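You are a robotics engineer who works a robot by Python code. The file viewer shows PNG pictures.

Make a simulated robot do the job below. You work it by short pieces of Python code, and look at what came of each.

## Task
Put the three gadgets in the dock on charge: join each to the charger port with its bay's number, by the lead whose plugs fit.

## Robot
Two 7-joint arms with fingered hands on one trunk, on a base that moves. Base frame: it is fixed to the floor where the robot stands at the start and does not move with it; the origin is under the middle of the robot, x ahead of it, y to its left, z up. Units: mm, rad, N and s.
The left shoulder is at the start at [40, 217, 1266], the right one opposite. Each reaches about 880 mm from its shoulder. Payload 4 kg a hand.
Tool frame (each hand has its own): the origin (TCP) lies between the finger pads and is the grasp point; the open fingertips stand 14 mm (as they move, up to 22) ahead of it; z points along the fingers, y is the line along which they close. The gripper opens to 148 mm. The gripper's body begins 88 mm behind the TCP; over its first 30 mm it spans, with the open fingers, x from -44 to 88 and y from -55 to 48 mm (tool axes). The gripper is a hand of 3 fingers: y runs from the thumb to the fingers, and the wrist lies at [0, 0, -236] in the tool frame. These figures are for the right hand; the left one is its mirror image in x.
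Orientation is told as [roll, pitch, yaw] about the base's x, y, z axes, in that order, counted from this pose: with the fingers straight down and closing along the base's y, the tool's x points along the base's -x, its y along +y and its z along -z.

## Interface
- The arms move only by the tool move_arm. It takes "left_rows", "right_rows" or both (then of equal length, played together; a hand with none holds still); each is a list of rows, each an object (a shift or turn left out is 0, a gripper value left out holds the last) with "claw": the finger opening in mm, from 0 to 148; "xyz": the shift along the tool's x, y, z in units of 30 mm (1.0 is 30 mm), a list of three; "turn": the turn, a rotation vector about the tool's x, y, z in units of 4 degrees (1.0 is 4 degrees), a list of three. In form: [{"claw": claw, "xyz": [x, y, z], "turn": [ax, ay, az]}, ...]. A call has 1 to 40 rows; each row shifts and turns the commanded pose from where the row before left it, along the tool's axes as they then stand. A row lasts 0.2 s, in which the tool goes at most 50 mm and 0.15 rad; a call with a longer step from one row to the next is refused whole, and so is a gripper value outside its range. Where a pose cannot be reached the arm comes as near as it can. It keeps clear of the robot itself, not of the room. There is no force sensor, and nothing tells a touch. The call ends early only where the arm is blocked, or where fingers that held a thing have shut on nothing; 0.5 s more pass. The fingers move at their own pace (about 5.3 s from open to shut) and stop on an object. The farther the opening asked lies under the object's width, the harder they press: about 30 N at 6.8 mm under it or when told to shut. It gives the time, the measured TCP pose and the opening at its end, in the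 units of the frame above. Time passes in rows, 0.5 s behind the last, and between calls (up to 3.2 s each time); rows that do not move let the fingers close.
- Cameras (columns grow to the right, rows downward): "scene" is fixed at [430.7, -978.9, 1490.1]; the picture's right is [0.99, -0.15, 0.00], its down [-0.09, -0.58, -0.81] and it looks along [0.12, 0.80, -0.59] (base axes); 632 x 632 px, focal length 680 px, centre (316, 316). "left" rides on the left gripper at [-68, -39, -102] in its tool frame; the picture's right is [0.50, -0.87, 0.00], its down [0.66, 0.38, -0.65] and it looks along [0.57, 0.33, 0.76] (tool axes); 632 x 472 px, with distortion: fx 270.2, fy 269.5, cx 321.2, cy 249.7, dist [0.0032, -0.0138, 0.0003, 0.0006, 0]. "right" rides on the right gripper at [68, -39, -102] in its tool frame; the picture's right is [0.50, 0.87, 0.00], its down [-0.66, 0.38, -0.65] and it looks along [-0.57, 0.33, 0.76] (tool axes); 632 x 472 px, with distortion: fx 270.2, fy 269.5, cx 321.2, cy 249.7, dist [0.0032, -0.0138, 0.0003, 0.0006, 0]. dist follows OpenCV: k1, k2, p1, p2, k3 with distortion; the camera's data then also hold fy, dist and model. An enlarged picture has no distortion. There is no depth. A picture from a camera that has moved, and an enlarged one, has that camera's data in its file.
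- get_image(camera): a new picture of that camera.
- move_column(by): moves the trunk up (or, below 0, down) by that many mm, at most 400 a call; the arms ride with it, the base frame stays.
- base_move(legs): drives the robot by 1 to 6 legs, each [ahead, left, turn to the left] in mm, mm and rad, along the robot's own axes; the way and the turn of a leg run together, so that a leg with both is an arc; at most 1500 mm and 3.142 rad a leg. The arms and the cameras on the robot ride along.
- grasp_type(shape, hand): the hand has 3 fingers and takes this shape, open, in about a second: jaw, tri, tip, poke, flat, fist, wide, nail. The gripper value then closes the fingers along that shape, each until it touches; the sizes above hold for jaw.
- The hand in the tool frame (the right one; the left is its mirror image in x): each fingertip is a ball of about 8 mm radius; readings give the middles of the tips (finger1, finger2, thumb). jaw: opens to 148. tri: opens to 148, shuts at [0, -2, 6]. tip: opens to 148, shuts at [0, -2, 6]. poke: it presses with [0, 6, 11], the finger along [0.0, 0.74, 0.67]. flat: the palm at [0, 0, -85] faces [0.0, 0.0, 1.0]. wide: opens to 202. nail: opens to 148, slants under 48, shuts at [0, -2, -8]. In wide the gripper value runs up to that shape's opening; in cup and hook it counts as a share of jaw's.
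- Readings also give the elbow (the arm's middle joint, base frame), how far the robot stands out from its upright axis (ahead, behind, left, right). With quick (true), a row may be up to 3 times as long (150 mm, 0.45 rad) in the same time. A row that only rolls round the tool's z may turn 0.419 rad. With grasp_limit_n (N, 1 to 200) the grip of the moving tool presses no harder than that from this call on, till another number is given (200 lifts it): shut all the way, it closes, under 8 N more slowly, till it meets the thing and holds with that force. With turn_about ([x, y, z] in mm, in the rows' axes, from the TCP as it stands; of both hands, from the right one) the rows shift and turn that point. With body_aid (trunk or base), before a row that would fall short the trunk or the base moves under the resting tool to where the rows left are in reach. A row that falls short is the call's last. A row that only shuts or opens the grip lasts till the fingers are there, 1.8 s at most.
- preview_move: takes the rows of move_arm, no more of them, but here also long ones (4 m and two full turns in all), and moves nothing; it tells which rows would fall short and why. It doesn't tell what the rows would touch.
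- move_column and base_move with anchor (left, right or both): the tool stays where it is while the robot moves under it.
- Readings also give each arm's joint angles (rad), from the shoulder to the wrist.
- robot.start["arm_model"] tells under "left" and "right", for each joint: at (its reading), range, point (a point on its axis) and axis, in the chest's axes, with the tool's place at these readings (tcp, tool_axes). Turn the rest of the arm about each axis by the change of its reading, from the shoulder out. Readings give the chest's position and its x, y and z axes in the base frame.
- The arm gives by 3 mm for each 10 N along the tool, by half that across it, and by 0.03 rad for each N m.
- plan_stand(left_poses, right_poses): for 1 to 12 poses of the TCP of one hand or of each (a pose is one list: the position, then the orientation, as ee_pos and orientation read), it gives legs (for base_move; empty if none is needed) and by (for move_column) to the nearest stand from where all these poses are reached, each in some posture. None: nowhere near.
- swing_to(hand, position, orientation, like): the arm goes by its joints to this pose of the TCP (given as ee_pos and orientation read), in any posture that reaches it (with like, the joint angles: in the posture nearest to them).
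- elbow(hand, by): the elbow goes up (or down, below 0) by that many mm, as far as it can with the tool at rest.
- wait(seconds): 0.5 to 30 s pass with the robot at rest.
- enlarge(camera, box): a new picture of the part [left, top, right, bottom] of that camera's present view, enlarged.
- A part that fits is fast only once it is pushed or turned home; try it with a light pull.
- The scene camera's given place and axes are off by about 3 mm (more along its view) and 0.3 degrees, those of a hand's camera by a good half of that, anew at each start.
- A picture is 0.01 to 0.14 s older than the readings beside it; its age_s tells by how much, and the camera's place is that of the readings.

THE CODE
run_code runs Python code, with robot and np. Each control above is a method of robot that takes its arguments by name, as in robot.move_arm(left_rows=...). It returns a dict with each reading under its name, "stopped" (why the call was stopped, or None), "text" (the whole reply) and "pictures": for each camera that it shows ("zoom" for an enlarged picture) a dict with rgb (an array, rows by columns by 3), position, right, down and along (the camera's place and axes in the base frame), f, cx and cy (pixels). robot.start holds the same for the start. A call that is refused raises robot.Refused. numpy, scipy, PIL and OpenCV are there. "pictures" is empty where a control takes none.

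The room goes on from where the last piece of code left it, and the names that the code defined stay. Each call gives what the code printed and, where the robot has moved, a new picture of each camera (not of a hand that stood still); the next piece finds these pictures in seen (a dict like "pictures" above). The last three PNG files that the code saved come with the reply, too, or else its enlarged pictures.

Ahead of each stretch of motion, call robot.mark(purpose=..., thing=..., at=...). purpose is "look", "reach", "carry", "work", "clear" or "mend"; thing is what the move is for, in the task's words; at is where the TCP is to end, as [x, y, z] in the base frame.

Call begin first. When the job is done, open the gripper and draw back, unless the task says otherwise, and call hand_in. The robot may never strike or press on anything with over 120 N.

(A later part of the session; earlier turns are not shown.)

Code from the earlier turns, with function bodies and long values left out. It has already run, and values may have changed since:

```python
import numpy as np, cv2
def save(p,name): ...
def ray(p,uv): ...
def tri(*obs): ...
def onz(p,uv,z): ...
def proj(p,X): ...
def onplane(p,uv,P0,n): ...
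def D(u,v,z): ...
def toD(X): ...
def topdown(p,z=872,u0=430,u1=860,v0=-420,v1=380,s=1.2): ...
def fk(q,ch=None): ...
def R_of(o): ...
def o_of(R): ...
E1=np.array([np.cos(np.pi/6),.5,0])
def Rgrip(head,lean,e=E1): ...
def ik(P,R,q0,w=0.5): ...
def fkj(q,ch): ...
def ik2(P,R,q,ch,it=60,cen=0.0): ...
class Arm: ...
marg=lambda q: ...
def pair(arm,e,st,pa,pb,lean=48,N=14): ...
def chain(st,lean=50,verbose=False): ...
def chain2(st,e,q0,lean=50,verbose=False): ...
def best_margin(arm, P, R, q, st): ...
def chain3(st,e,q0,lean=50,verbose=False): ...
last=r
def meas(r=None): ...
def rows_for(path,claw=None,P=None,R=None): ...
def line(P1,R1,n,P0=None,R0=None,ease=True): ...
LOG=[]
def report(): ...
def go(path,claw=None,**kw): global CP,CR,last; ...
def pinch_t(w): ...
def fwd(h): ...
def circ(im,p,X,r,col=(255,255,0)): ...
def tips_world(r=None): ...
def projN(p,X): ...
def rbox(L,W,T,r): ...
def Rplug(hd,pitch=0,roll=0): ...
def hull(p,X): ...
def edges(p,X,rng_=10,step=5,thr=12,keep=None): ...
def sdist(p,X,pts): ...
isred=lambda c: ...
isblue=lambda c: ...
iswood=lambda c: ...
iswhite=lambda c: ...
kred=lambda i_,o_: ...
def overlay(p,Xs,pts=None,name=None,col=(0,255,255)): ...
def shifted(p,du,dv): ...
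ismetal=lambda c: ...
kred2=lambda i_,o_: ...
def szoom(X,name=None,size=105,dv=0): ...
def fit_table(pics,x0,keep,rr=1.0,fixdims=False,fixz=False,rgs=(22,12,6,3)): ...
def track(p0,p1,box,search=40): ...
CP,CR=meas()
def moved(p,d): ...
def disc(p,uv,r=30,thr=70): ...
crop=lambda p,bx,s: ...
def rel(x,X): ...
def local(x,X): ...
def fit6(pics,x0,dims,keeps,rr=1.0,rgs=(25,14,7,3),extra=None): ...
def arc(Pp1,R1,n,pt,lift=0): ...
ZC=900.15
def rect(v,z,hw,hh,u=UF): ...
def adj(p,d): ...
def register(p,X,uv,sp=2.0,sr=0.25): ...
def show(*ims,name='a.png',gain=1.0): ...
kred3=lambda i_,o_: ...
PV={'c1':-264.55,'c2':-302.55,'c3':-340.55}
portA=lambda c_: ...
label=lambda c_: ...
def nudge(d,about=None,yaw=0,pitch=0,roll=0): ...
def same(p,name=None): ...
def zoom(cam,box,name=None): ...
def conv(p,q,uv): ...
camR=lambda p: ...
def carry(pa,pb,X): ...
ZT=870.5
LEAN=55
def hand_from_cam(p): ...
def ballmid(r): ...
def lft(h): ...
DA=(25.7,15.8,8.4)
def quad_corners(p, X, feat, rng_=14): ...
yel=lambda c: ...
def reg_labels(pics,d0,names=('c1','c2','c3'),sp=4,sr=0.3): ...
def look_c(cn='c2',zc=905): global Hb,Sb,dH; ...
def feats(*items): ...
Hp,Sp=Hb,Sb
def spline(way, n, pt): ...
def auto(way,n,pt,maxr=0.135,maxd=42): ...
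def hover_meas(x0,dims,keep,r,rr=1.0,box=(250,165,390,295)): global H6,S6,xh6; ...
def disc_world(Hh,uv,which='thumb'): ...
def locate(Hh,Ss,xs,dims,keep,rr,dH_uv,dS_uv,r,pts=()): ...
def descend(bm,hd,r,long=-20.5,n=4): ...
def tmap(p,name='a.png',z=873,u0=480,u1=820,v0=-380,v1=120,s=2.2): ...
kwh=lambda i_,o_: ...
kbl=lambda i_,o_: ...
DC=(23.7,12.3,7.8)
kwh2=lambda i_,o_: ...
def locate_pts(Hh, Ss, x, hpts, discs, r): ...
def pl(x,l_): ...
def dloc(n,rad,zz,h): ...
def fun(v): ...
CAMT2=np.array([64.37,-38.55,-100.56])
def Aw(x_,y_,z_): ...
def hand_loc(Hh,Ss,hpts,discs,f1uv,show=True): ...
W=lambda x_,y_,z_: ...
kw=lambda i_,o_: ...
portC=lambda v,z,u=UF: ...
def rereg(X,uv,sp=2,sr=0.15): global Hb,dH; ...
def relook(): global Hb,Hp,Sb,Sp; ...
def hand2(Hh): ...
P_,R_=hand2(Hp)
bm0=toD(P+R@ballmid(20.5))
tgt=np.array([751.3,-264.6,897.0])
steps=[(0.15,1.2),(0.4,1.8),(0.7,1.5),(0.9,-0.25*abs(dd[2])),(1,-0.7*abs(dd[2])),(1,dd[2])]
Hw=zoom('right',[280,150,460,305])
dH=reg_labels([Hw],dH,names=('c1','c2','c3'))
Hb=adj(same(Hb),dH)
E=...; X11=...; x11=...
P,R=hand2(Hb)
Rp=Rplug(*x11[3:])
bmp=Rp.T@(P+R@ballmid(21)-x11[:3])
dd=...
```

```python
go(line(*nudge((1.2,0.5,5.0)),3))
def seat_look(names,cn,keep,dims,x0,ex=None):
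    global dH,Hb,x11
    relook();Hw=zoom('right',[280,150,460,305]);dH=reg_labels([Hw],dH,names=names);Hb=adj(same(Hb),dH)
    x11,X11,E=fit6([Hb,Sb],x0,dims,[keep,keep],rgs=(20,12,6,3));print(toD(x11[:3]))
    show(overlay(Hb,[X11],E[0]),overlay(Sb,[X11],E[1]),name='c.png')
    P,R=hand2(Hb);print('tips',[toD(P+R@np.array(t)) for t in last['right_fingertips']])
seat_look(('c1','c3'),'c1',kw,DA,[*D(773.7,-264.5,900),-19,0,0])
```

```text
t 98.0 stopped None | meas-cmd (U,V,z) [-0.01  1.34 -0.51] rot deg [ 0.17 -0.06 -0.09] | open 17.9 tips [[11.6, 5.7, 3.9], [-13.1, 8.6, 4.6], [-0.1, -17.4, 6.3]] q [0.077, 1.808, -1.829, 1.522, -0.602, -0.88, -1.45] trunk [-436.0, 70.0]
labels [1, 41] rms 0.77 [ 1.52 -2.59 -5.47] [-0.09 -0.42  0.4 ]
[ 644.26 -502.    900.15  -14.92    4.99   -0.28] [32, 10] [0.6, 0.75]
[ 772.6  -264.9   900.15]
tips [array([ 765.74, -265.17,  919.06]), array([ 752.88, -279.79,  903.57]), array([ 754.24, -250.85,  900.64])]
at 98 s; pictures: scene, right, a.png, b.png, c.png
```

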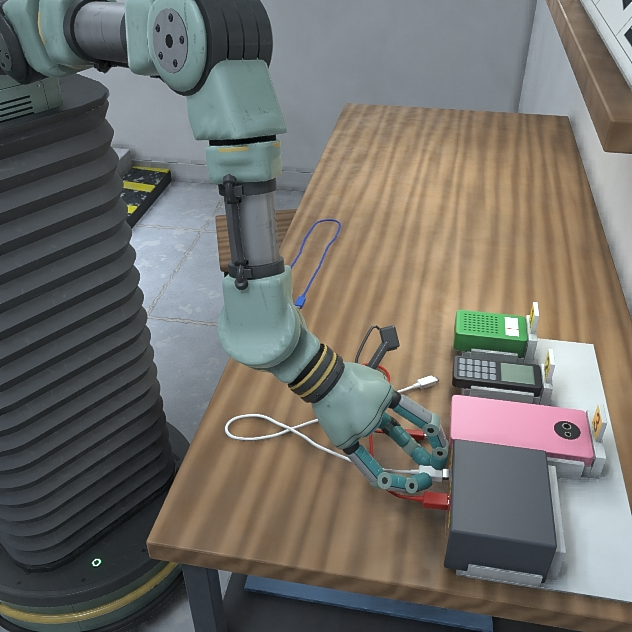

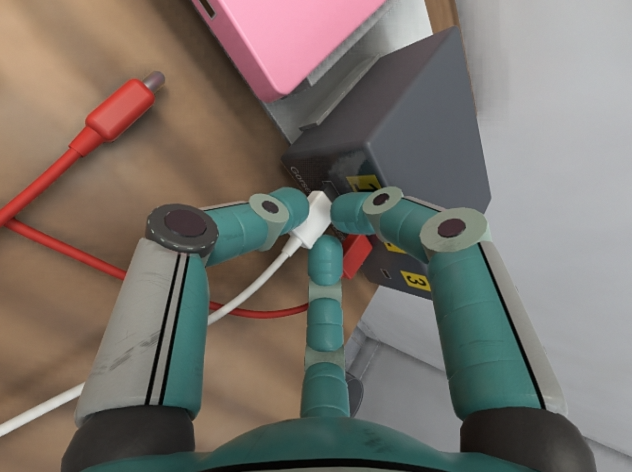

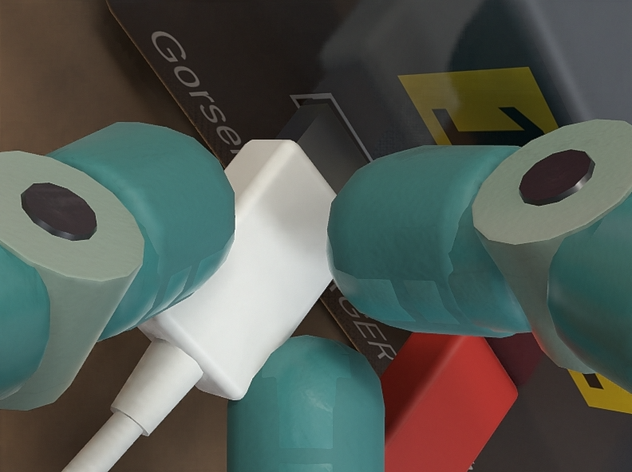

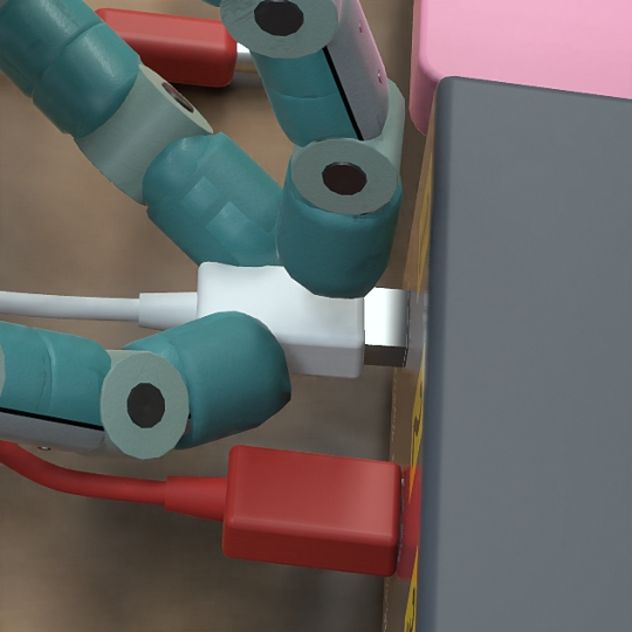

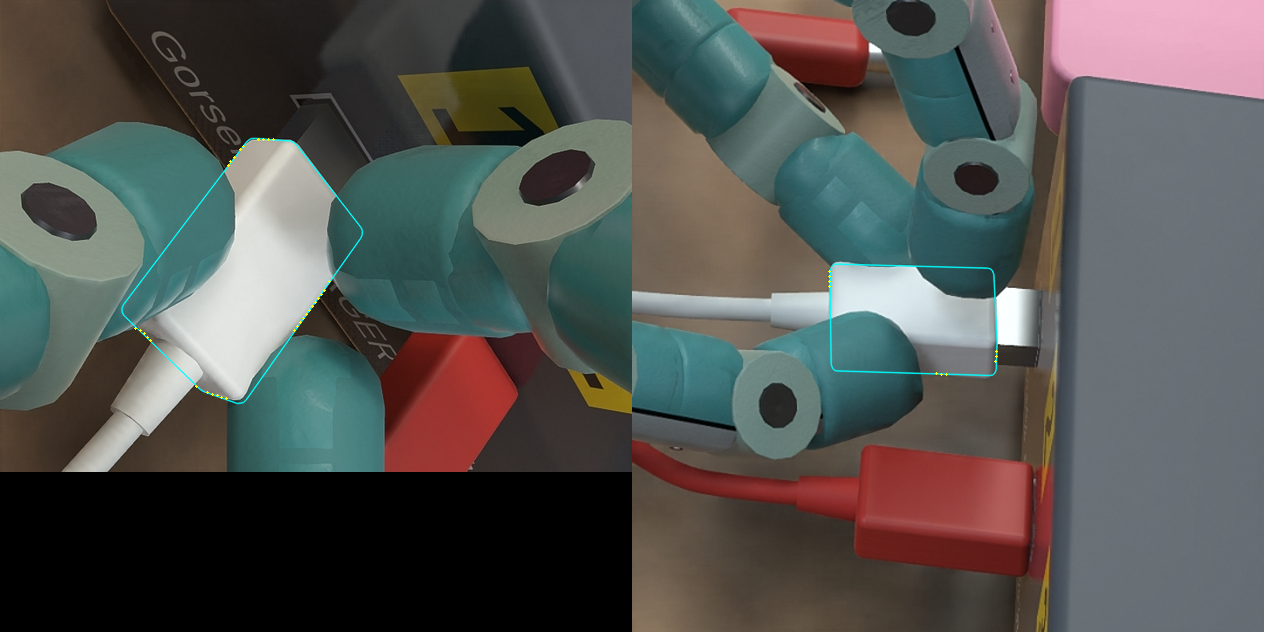

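```python
F=feats(('boot',(129,421),(140,310)),('rear-left',(297,143),(365,287)))
e_=np.array([PV['c1'],ZC])-F[0][1:];dV,dz=e_*29/44;print(dV,dz)
robot.mark(purpose='work',thing='white lead, wide plug into charger port 1',at=(CP+D(8,dV,dz)).tolist())
go([(CP+D(0.5,dV*.7,dz*.7),CR),(CP+D(1.5,dV,dz),CR),(CP+D(3,dV,dz),CR),(CP+D(4.5,dV,dz),CR),(CP+D(6,dV,dz),CR)],grasp_limit_n=9)
seat_look(('c1','c3'),'c1',kw,DA,[*D(776,-264.5,900),-19,0,0])
```

```text
boot [ 737.93 -266.47  897.38] [0.17, 0.17]
rear-left [ 772.76 -259.13  901.97] [0.29, 0.29]
1.2640504270781514 1.8271033629027018
t 99.6 stopped None | meas-cmd (U,V,z) [-2.91 -0.33  1.46] rot deg [ 0.13  0.2  -0.15] | open 16.4 tips [[3.7, 2.2, 0.2], [-11.1, 9.0, 5.4], [0.0, -15.3, 4.5]] q [0.073, 1.817, -1.813, 1.515, -0.618, -0.85, -1.454] trunk [-436.0, 70.0]
labels [10, 31] rms 1.03 [-0.56 -3.71 -5.59] [-0.11 -0.38  0.43]
[ 645.22 -502.25  901.47  -18.74   -7.12    0.24] [20, 14] [0.76, 0.85]
[ 773.59 -264.82  901.47]
tips [array([ 760.44, -264.34,  919.21]), array([ 757.78, -277.73,  908.92]), array([ 756.55, -251.09,  907.05])]
at 100 s; pictures: scene, right, a.png, b.png, c.png
```

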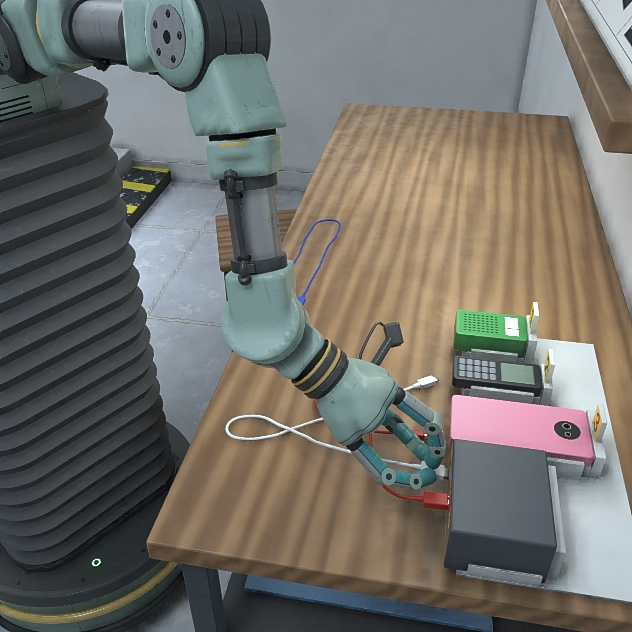

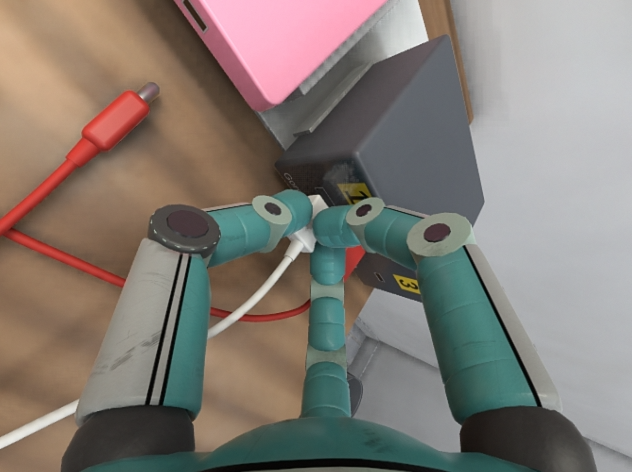

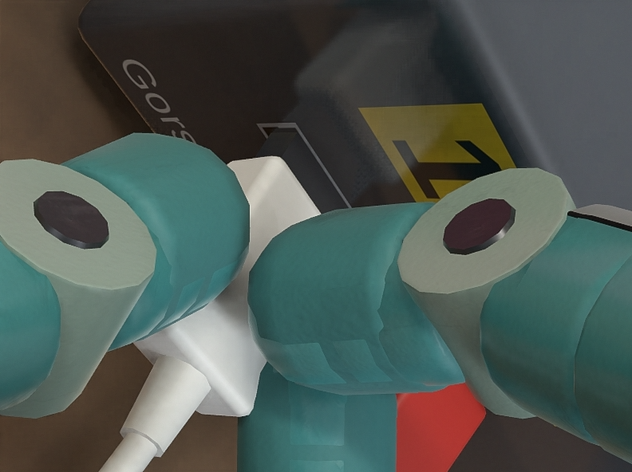

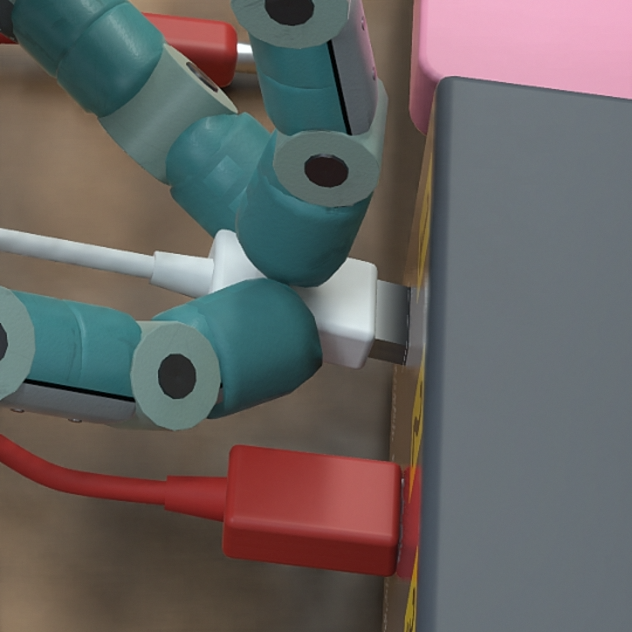

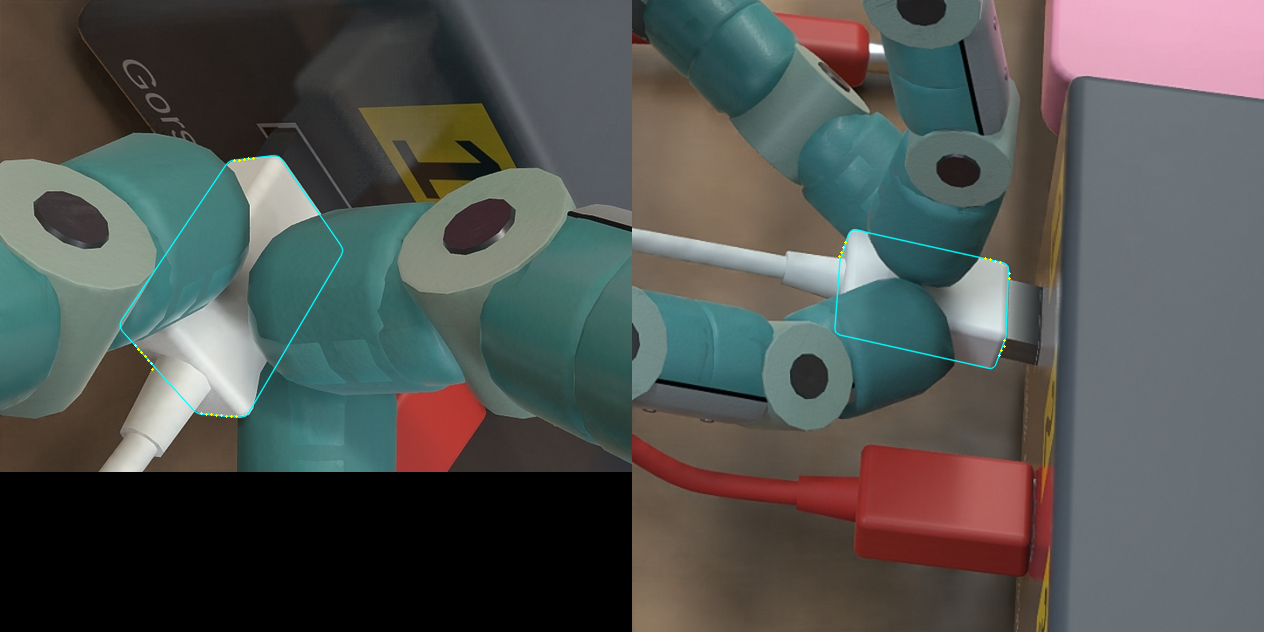

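```python
F=feats(('boot',(143,444),(153,267)))
go([(CP+D(0,-0.2,-1.7),CR),(CP+D(0.6,-0.3,-3.0),CR),(CP+D(2,-0.3,-3.3),CR),(CP+D(3.5,-0.3,-3.5),CR)])
seat_look(('c1','c3'),'c1',kw,DA,[*D(777,-264.5,900),-19,0,0])
```

```text
boot [ 739.02 -265.17  906.27] [0.03, 0.03]
t 100.5 stopped None | meas-cmd (U,V,z) [-5.16  0.93  0.46] rot deg [0.27 0.24 0.02] | open 16.3 tips [[3.7, 2.2, 0.2], [-11.1, 9.0, 5.4], [0.0, -15.3, 4.5]] q [0.073, 1.806, -1.81, 1.501, -0.618, -0.843, -1.456] trunk [-436.0, 70.0]
labels [12, 26] rms 0.24 [ 1.51 -3.68 -5.68] [-0.1  -0.4   0.46]
[ 647.01 -502.7   900.05  -17.46    1.07   -1.23] [20, 11] [0.65, 0.75]
[ 775.43 -264.67  900.05]
tips [array([ 761.67, -264.17,  915.31]), array([ 758.97, -277.56,  905.02]), array([ 757.73, -250.92,  903.16])]
at 101 s; pictures: scene, right, a.png, b.png, c.png
```

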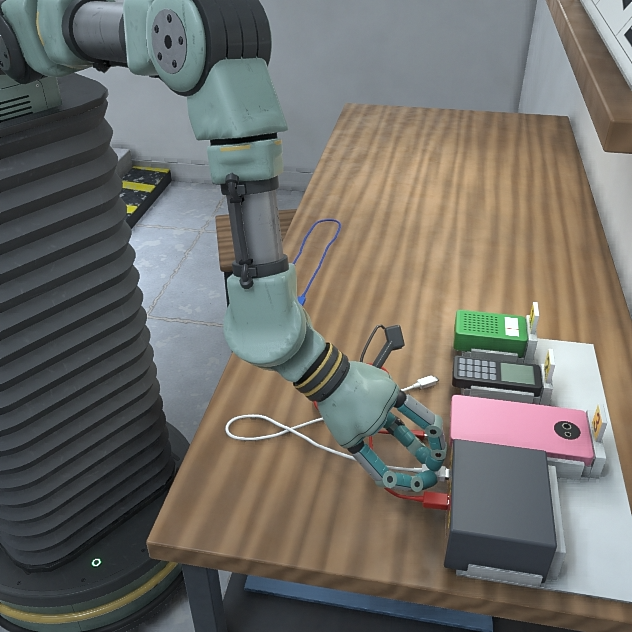

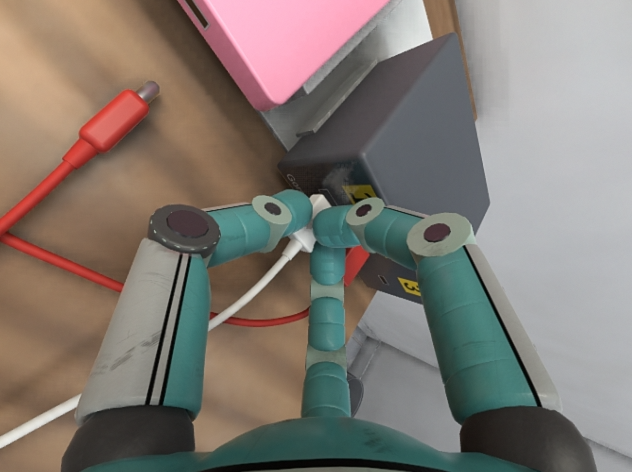

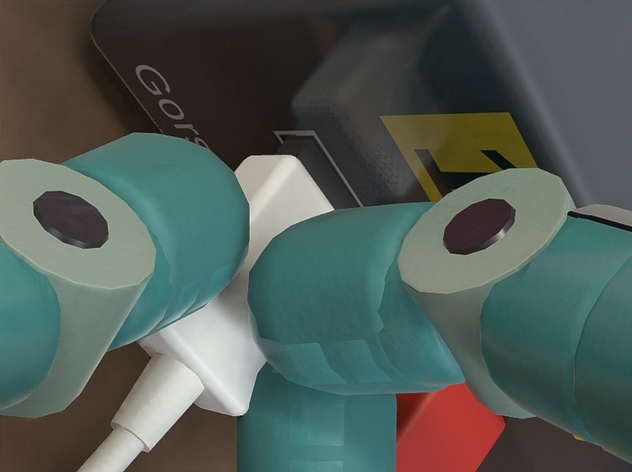

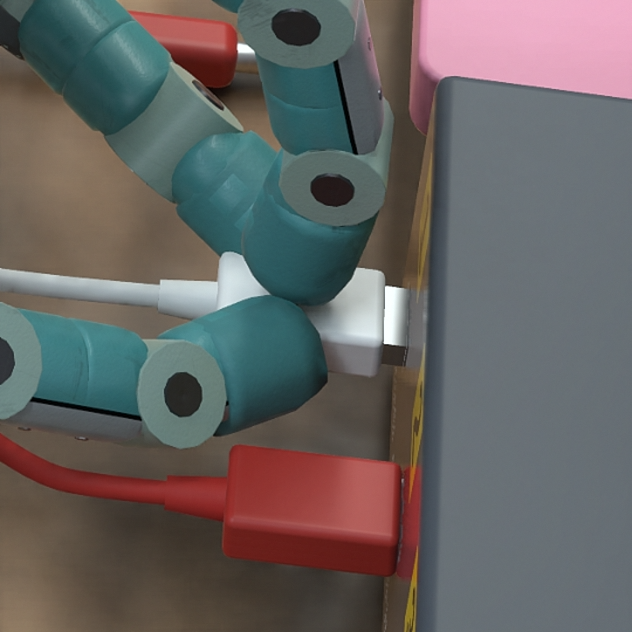

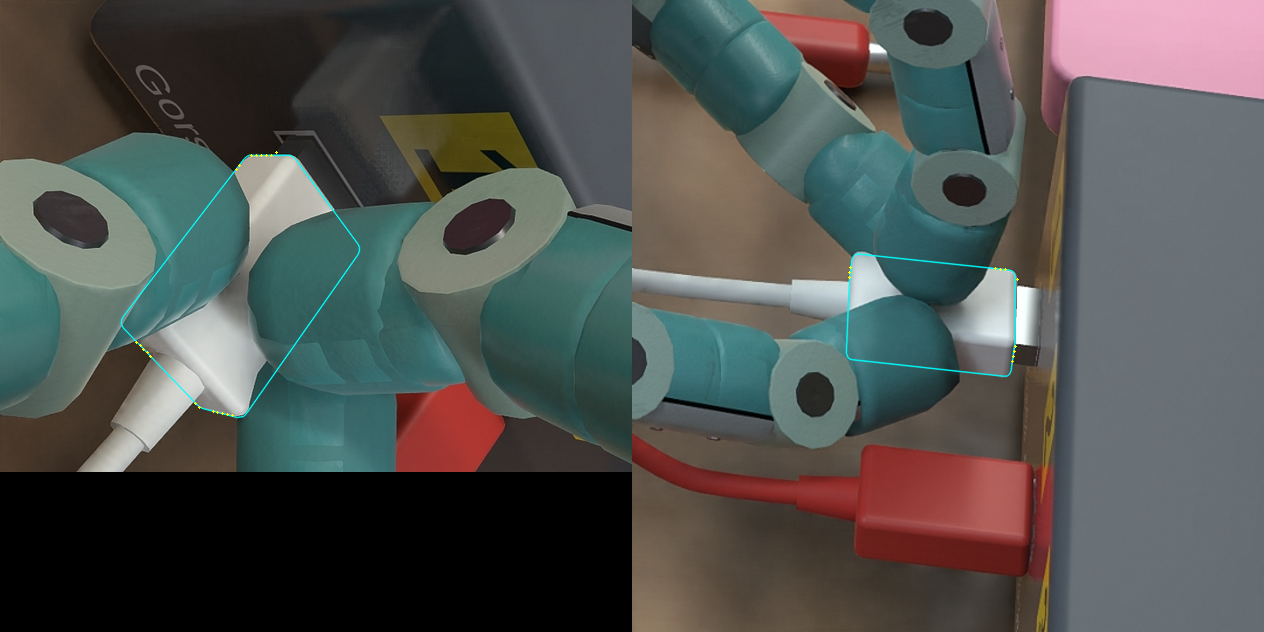

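```python
go([(CP+D(k_,0.08*k_,0),CR) for k_ in(1.6,3.2,4.6,5.8)])
relook();zs=szoom(D(775,-283,900),'c.png',size=56)
```

```text
t 101.6 stopped None | meas-cmd (U,V,z) [-7.06 -0.41  1.46] rot deg [ 0.13  0.2  -0.15] | open 17.1 tips [[3.7, 2.2, 0.2], [-11.4, 8.0, 3.5], [0.0, -15.3, 4.5]] q [0.072, 1.803, -1.799, 1.482, -0.63, -0.82, -1.454] trunk [-436.0, 70.0]
at 102 s; pictures: scene, right, a.png, b.png, c.png
```

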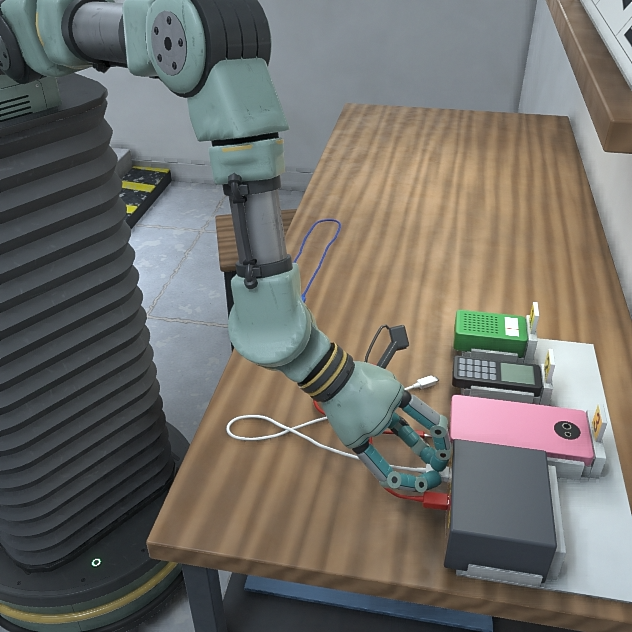

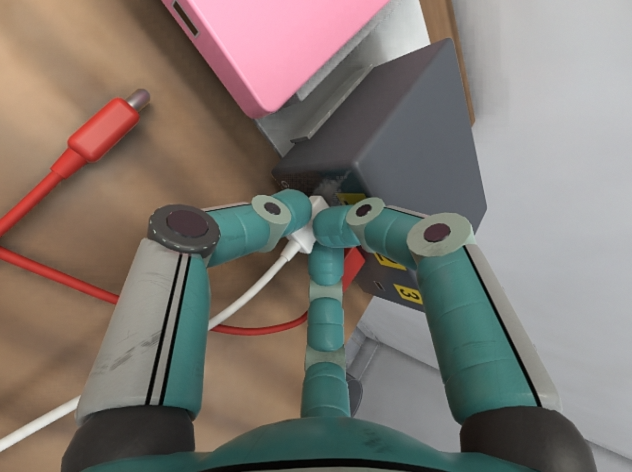

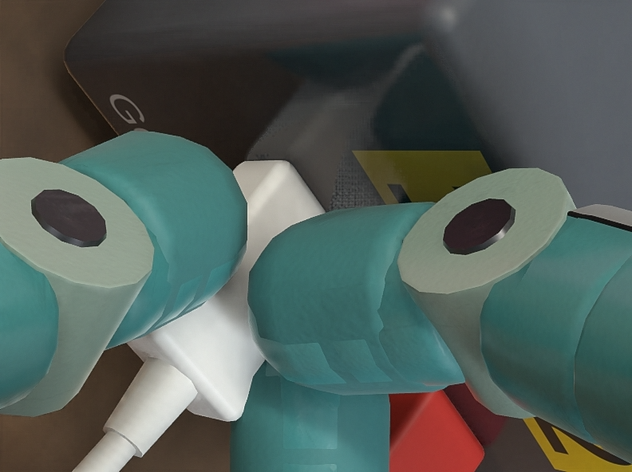

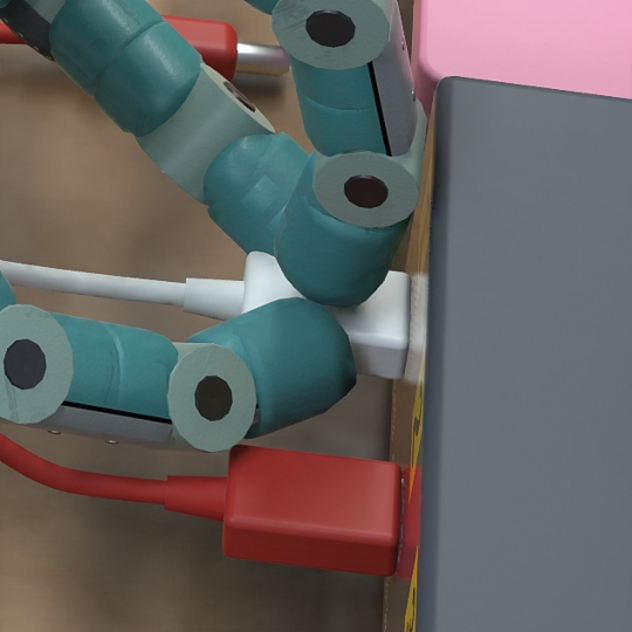

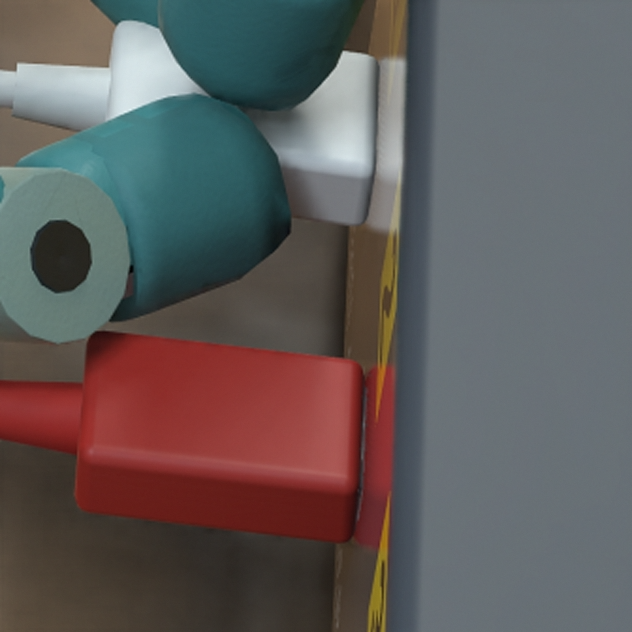

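```python
go([(CP+D(-k_,0,0.1*k_),CR) for k_ in(3,6,8.3)])
relook();print('boot',track(Sp,Sb,(175,255,262,320),30),'finger',track(Sp,Sb,(165,345,260,450),40),'charger',track(Sp,Sb,(425,60,480,150),20))
Sw2=zoom('scene',[385,350,455,420],'c.png')
xwC,XC,E2=fit_table([Sw2],[*D(750,-76,0)[:2],ZT,17,*DC],kw,fixz=True,fixdims=True,rgs=(40,25,12,5,3));print(toD(xwC[:3]));overlay(Sw2,[XC],E2[0],'c.png');
```

```text
t 102.8 stopped None | meas-cmd (U,V,z) [-0.1   1.03  0.83] rot deg [ 0.17 -0.06  0.2 ] | open 16.2 tips [[3.7, 2.2, 0.2], [-11.4, 9.6, 4.5], [0.0, -15.3, 4.5]] q [0.072, 1.808, -1.81, 1.503, -0.611, -0.852, -1.456] trunk [-436.0, 70.0]
boot [-1.02 -0.07  0.93] finger [-9.48 -5.    0.97] charger [-0.07 -0.03  1.  ]
[ 691.63 -316.2   870.5    16.43   23.7    12.3     7.8 ] [67] [0.57]
[756.9 -73.8 870.5]
at 103 s; pictures: scene, a.png, b.png, c.png
```

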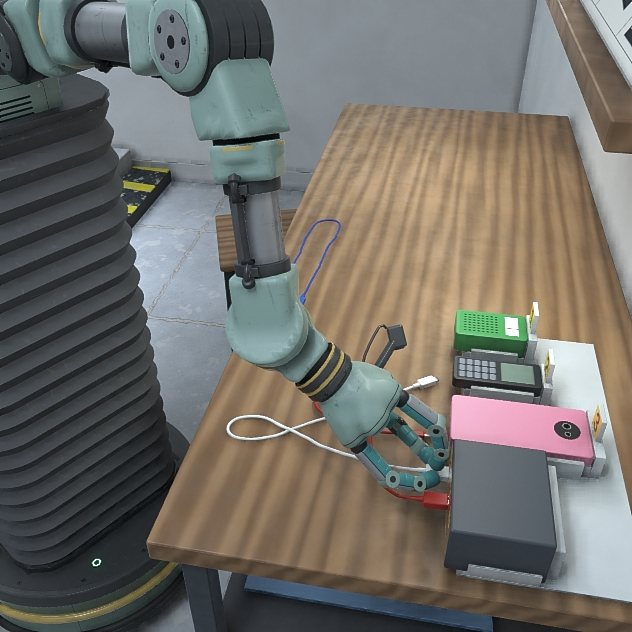

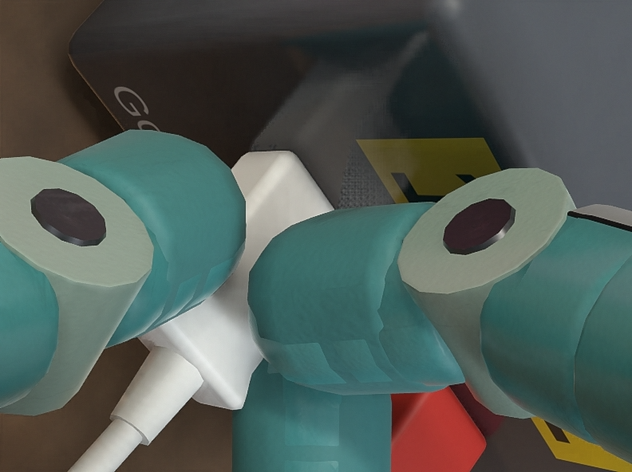

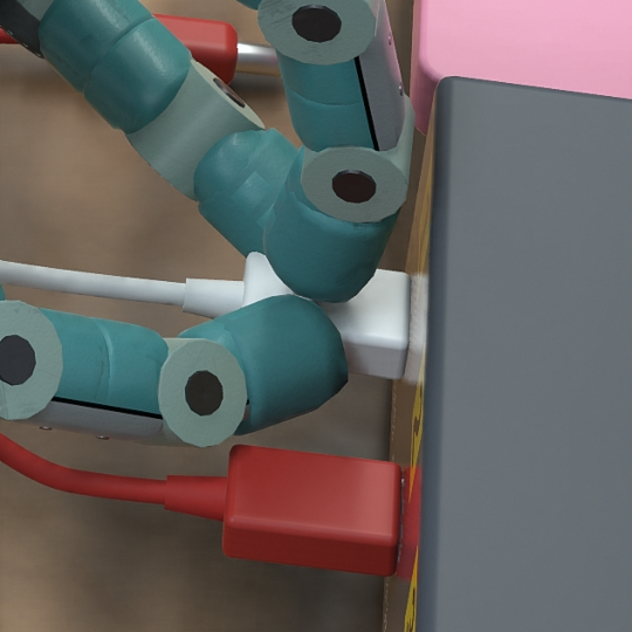

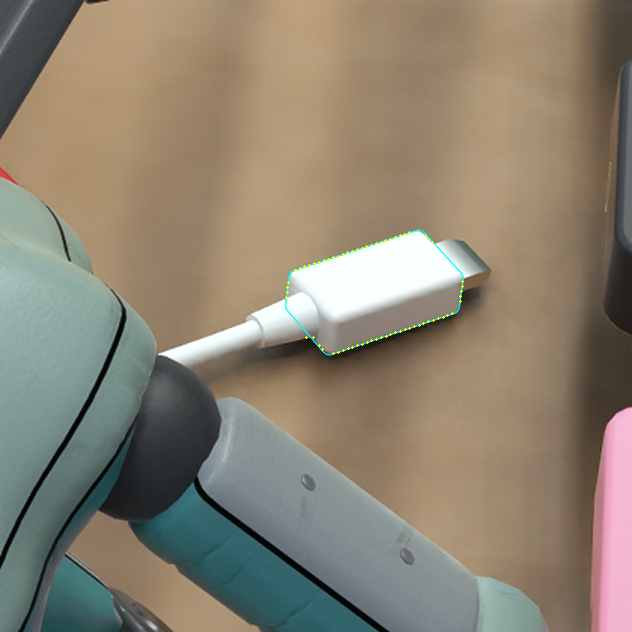

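```python
robot.mark(purpose='clear',thing='white lead, wide plug',at=(CP+D(-16,0,18)).tolist())
go([(CP+D(-1.2,0.3,0.5),CR),(CP+D(-5,0.8,3),CR),(CP+D(-10,1,10),CR),(CP+D(-16,2,19),CR)],claw=21.5)
ERR=np.array([-2.5,-4.5,1.2]);hd=17.0;pt=ballmid(19);Rg=Rgrip(hd,LEAN,E1);Pp=xwC[:3]-20.5*fwd(hd)+ERR+[0,0,19]
robot.mark(purpose='reach',thing='white lead, small plug',at=(Pp-[0,0,11]-Rg@pt).tolist())
Pp0=CP+CR@pt
go(auto([(0.25,Pp0+D(-8,30,6),Rgrip(-13,51,E1)),(0.75,Pp+D(-3,-14,20),Rgrip(12,LEAN,E1)),(1,Pp,Rg)],14,pt))
H6=zoom('right',[250,165,390,295],'a.png');S6=szoom(D(740,-82,885),'b.png');szoom(D(765,-283,900),'c.png',size=70);
```

```text
t 104.1 stopped None | meas-cmd (U,V,z) [0.48 1.12 0.03] rot deg [ 0.21 -0.1   0.02] | open 21.5 tips [[12.5, 7.9, 4.6], [-15.0, 9.2, 5.4], [-0.3, -17.1, 5.8]] q [0.068, 1.866, -1.82, 1.595, -0.593, -0.895, -1.468] trunk [-436.0, 70.0]
t 107.5 stopped None | meas-cmd (U,V,z) [ 0.83  0.23 -0.12] rot deg [-0.04 -0.03  0.26] | open 22.6 tips [[15.8, 9.0, 5.7], [-16.0, 10.3, 5.8], [0.3, -18.9, 5.7]] q [0.077, 1.761, -1.674, 1.553, -1.059, -1.086, -1.55] trunk [-436.0, 70.0]
at 107 s; pictures: scene, right, a.png, b.png, c.png
```

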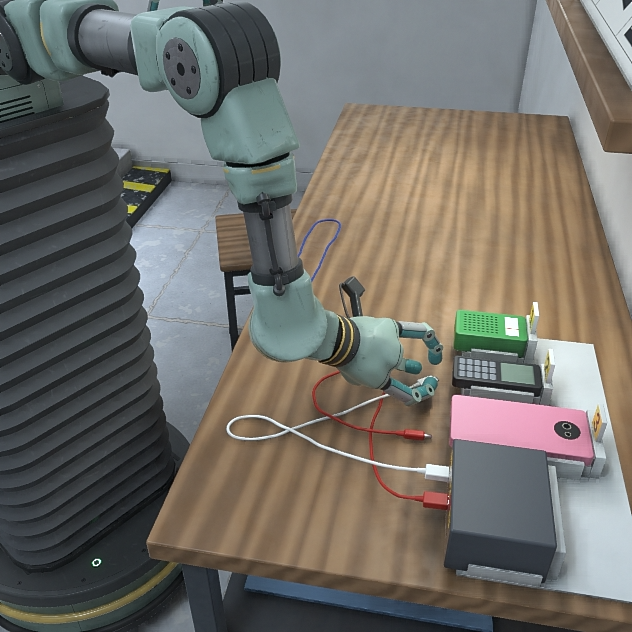

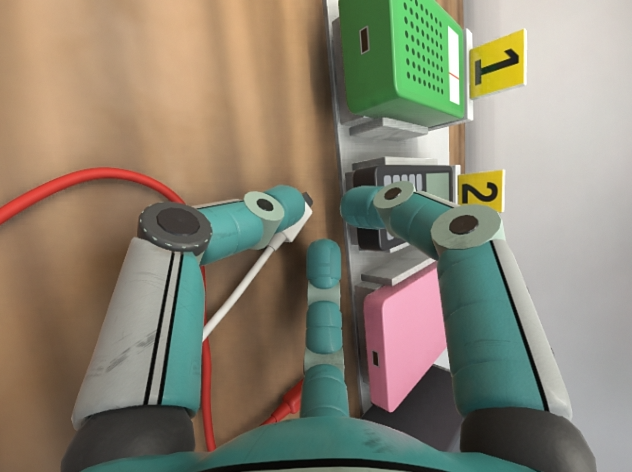

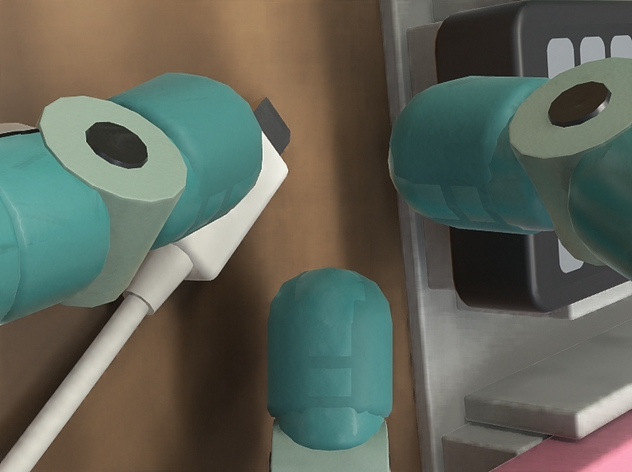

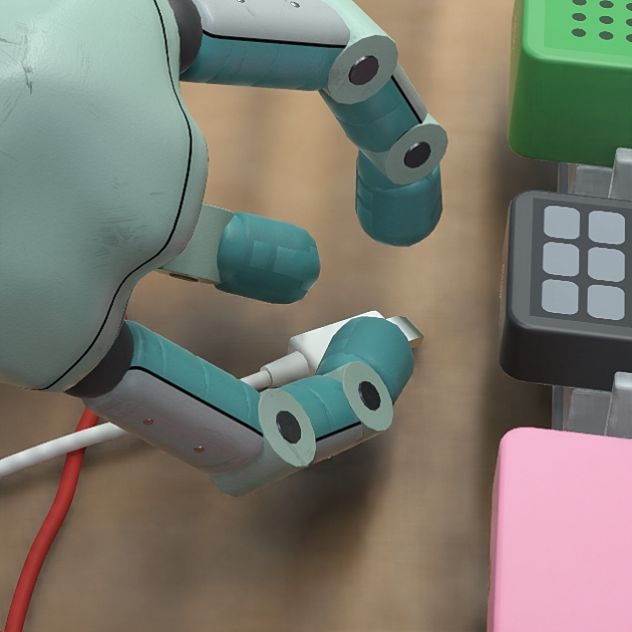

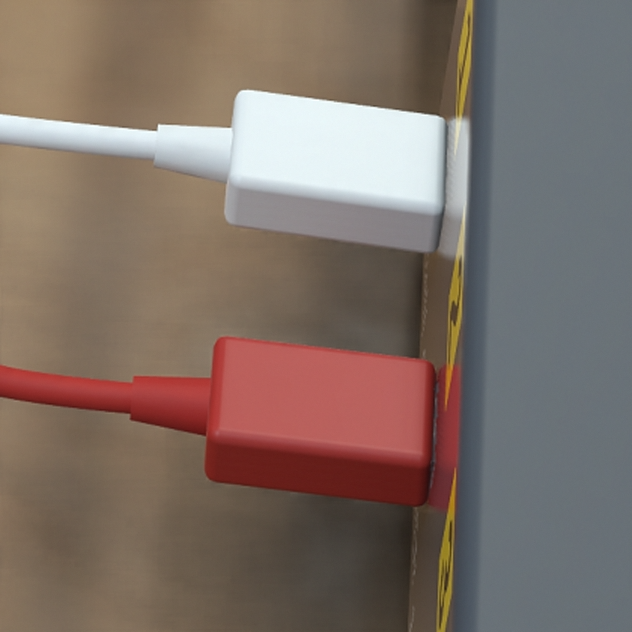

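```python
bootw=onz(Sw2,(255,333),875.2);tipR=onz(Sw2,(491,270),875.0);tipL=onz(Sw2,(458,238),875.0)
print(rel(xwC,bootw),rel(xwC,tipR),rel(xwC,tipL))
Pn,Rn=hand_loc(H6,S6,[((140,304),bootw),((291,131),tipR),((267,96),tipL)],[('f1far',(417,153)),('f2',(369,396))],disc(H6,(579,104),32,80))
bm=rel(xwC,Pn+Rn@ballmid(19));print(bm,CP-Pn)
def descend2(bm,hd,r,long=-20.5,n=4,h=8.0): descend(bm+[0,0,9.1-h],hd,r,long,n)
if abs(bm[1])<4 and abs(bm[2]-19)<3.5:
    descend2(bm,17,19,-19.5)
    H7=same(H6,'a.png');S7=same(S6,'b.png');print(track(H6,H7,(45,100,180,215)),track(H6,H7,(275,290,385,445)))
    xh7,Xh7,E=fit_table([H7],[xwC[0]-2,xwC[1]-2,873.5,17,*DC],kw,fixdims=True);P,R=hand_from_cam(H7);print('old cal',rel(xh7,P+R@ballmid(19)))
```

```text
[-33.38  -1.02   4.7 ] [ 6.28 -3.75  4.5 ] [5.78 4.48 4.5 ]
d [ 3.6   0.35 -4.63] res [-1.6  1.9  2.3  1.3 -2.5 -2.4  0.1  3.  -3.1 -1.9] rad,z 34.574651169233924 -9.868115634451529
[-19.22  -1.53  19.87] [-4.1  -3.56  0.33]
t 109.6 stopped None | meas-cmd (U,V,z) [1.02 0.94 0.65] rot deg [-0.04  0.01  0.13] | open 21.7 tips [[15.8, 9.0, 5.7], [-16.0, 10.3, 5.8], [-0.5, -18.5, 6.2]] q [0.077, 1.728, -1.676, 1.531, -1.047, -1.089, -1.559] trunk [-436.0, 70.0]
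[8.18 3.53 0.98] [0.13 0.07 0.98]
[ 689.26 -317.99  873.5    19.19   23.7    12.3     7.8 ] [35] [0.31]
old cal [-20.33   1.19   8.55]
at 110 s; pictures: scene, right, a.png, b.png
```

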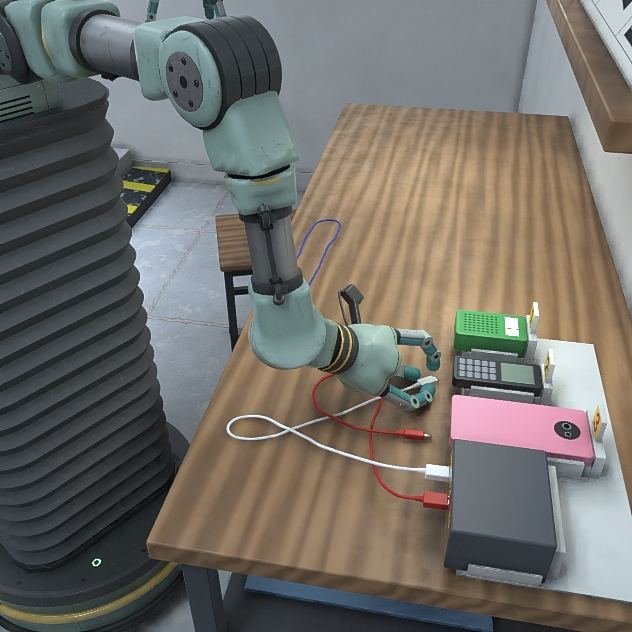

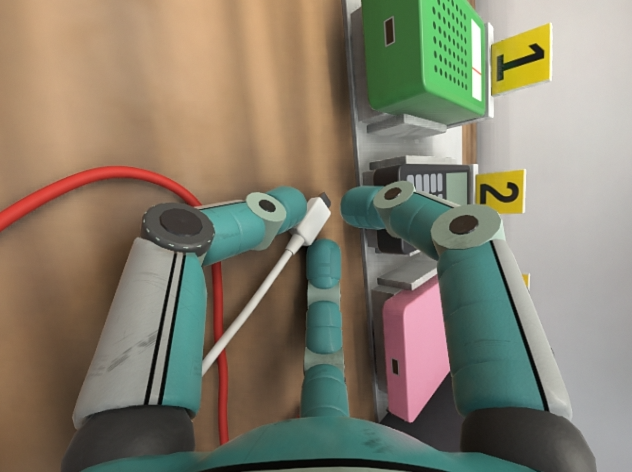

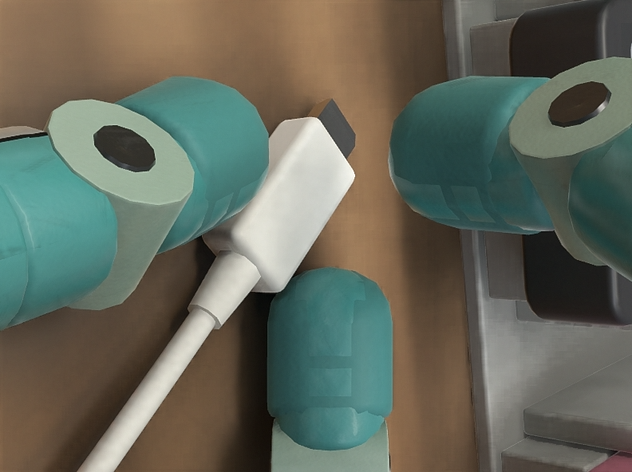

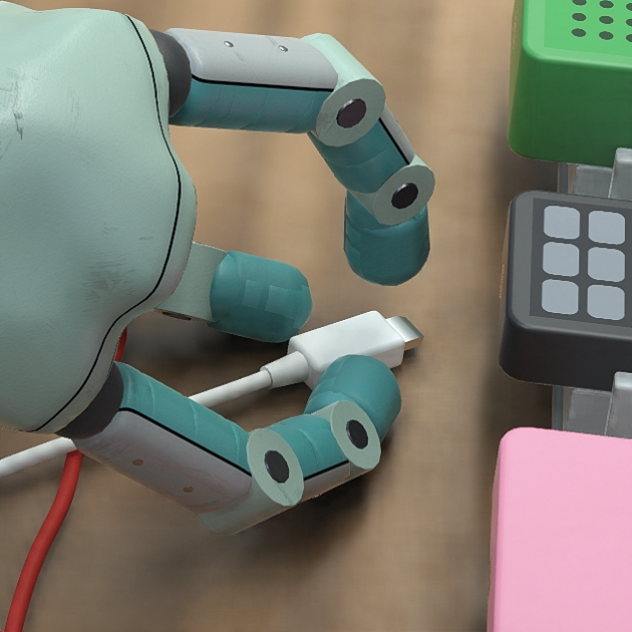

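```python
go([(CP+[0,0,-1.6*s]-s*0.9*lft(17),CR) for s in(0.4,0.8,1,1,1)],claw=4,grasp_limit_n=5)
H8=same(H6,'c.png')
robot.mark(purpose='carry',thing='white lead, small plug to the radio in bay 1',at=D(752,0,922).tolist())
go(line(CP+D(-1,0,14),CR,3))
H9=same(H6,'a.png');S9=same(S6,'b.png')
```

```text
t 111.3 stopped None | meas-cmd (U,V,z) [-0.02  2.55 -0.45] rot deg [-0.09  0.06  0.23] | open 11.2 tips [[8.1, 3.7, 4.7], [-12.4, 8.9, 6.0], [-0.1, -13.1, 6.2]] q [0.077, 1.724, -1.674, 1.527, -1.047, -1.087, -1.56] trunk [-436.0, 70.0]
t 113.1 stopped None | meas-cmd (U,V,z) [-0.48  0.04  0.65] rot deg [-0.09  0.02  0.19] | open 11.1 tips [[8.1, 3.7, 4.7], [-12.2, 7.2, 5.9], [-0.4, -13.7, 5.8]] q [0.073, 1.766, -1.676, 1.567, -1.051, -1.091, -1.559] trunk [-436.0, 70.0]
at 113 s; pictures: scene, right, c.png, a.png, b.png
```

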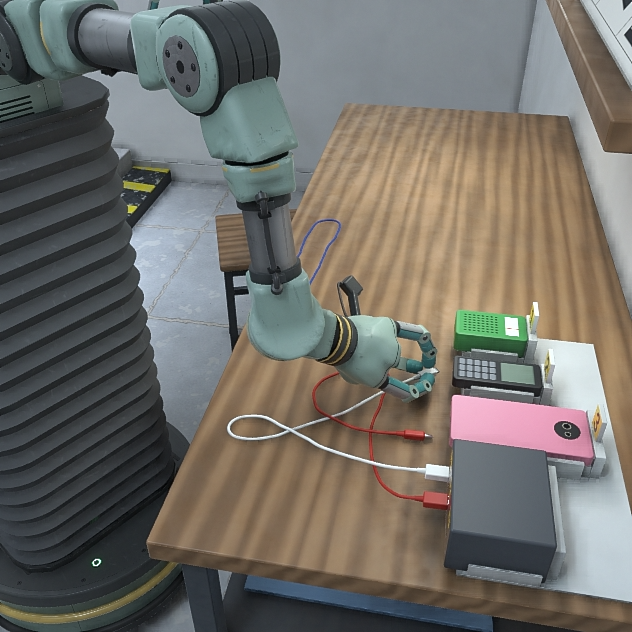

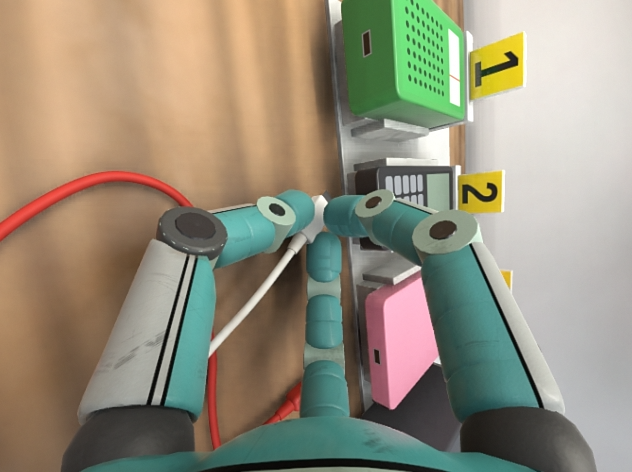

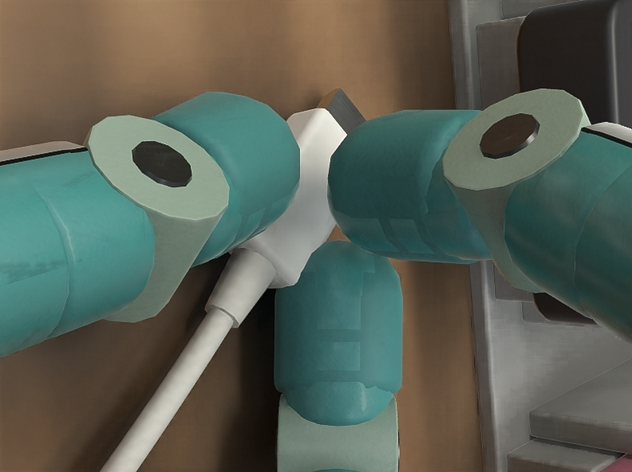

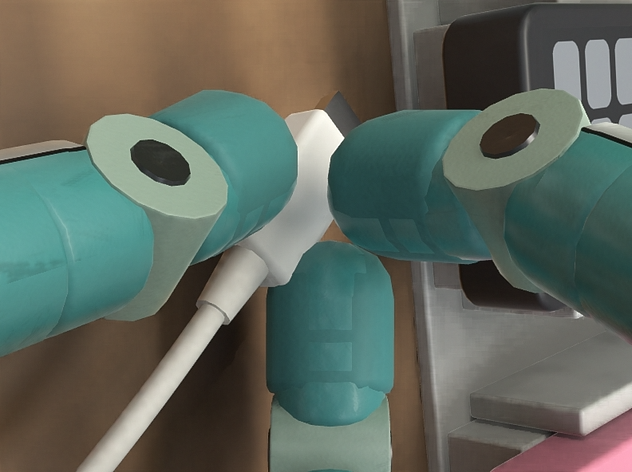

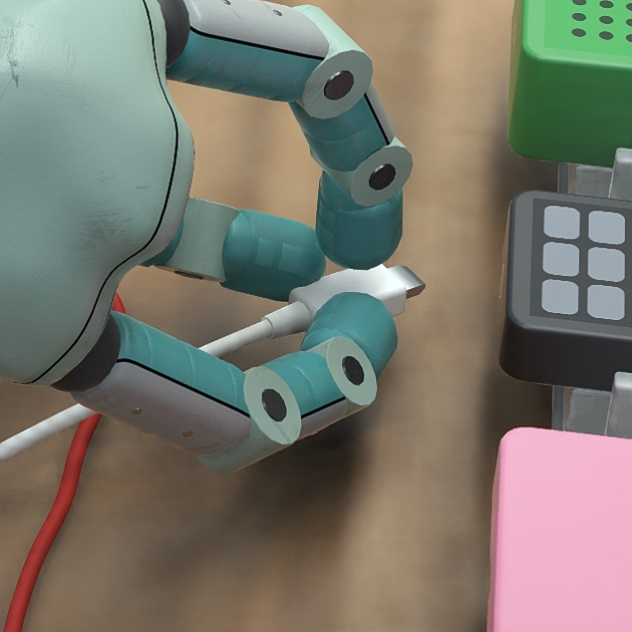

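```python
pt=ballmid(14.5)
go(auto([(0.45,D(735,-48,922),Rgrip(2,LEAN,E1)),(0.8,D(738,-4,917),Rgrip(-19,LEAN,E1)),(1,D(743,-1.5,913),Rgrip(-21.5,LEAN,E1))],13,pt))
Hb=zoom('right',[275,160,380,265],'a.png');Sb=szoom(D(772,0,912),'b.png',size=90);Hw=zoom('right',[300,80,500,230],'c.png')
```

```text
t 116.0 stopped None | meas-cmd (U,V,z) [-1.6   1.18 -0.18] rot deg [0.05 0.25 0.04] | open 11.1 tips [[8.1, 3.7, 4.7], [-12.2, 7.2, 5.9], [-0.4, -13.7, 5.8]] q [0.206, 1.723, -1.22, 2.025, 0.358, -1.304, -2.423] trunk [-436.0, 70.0]
at 117 s; pictures: scene, right, a.png, b.png, c.png
```

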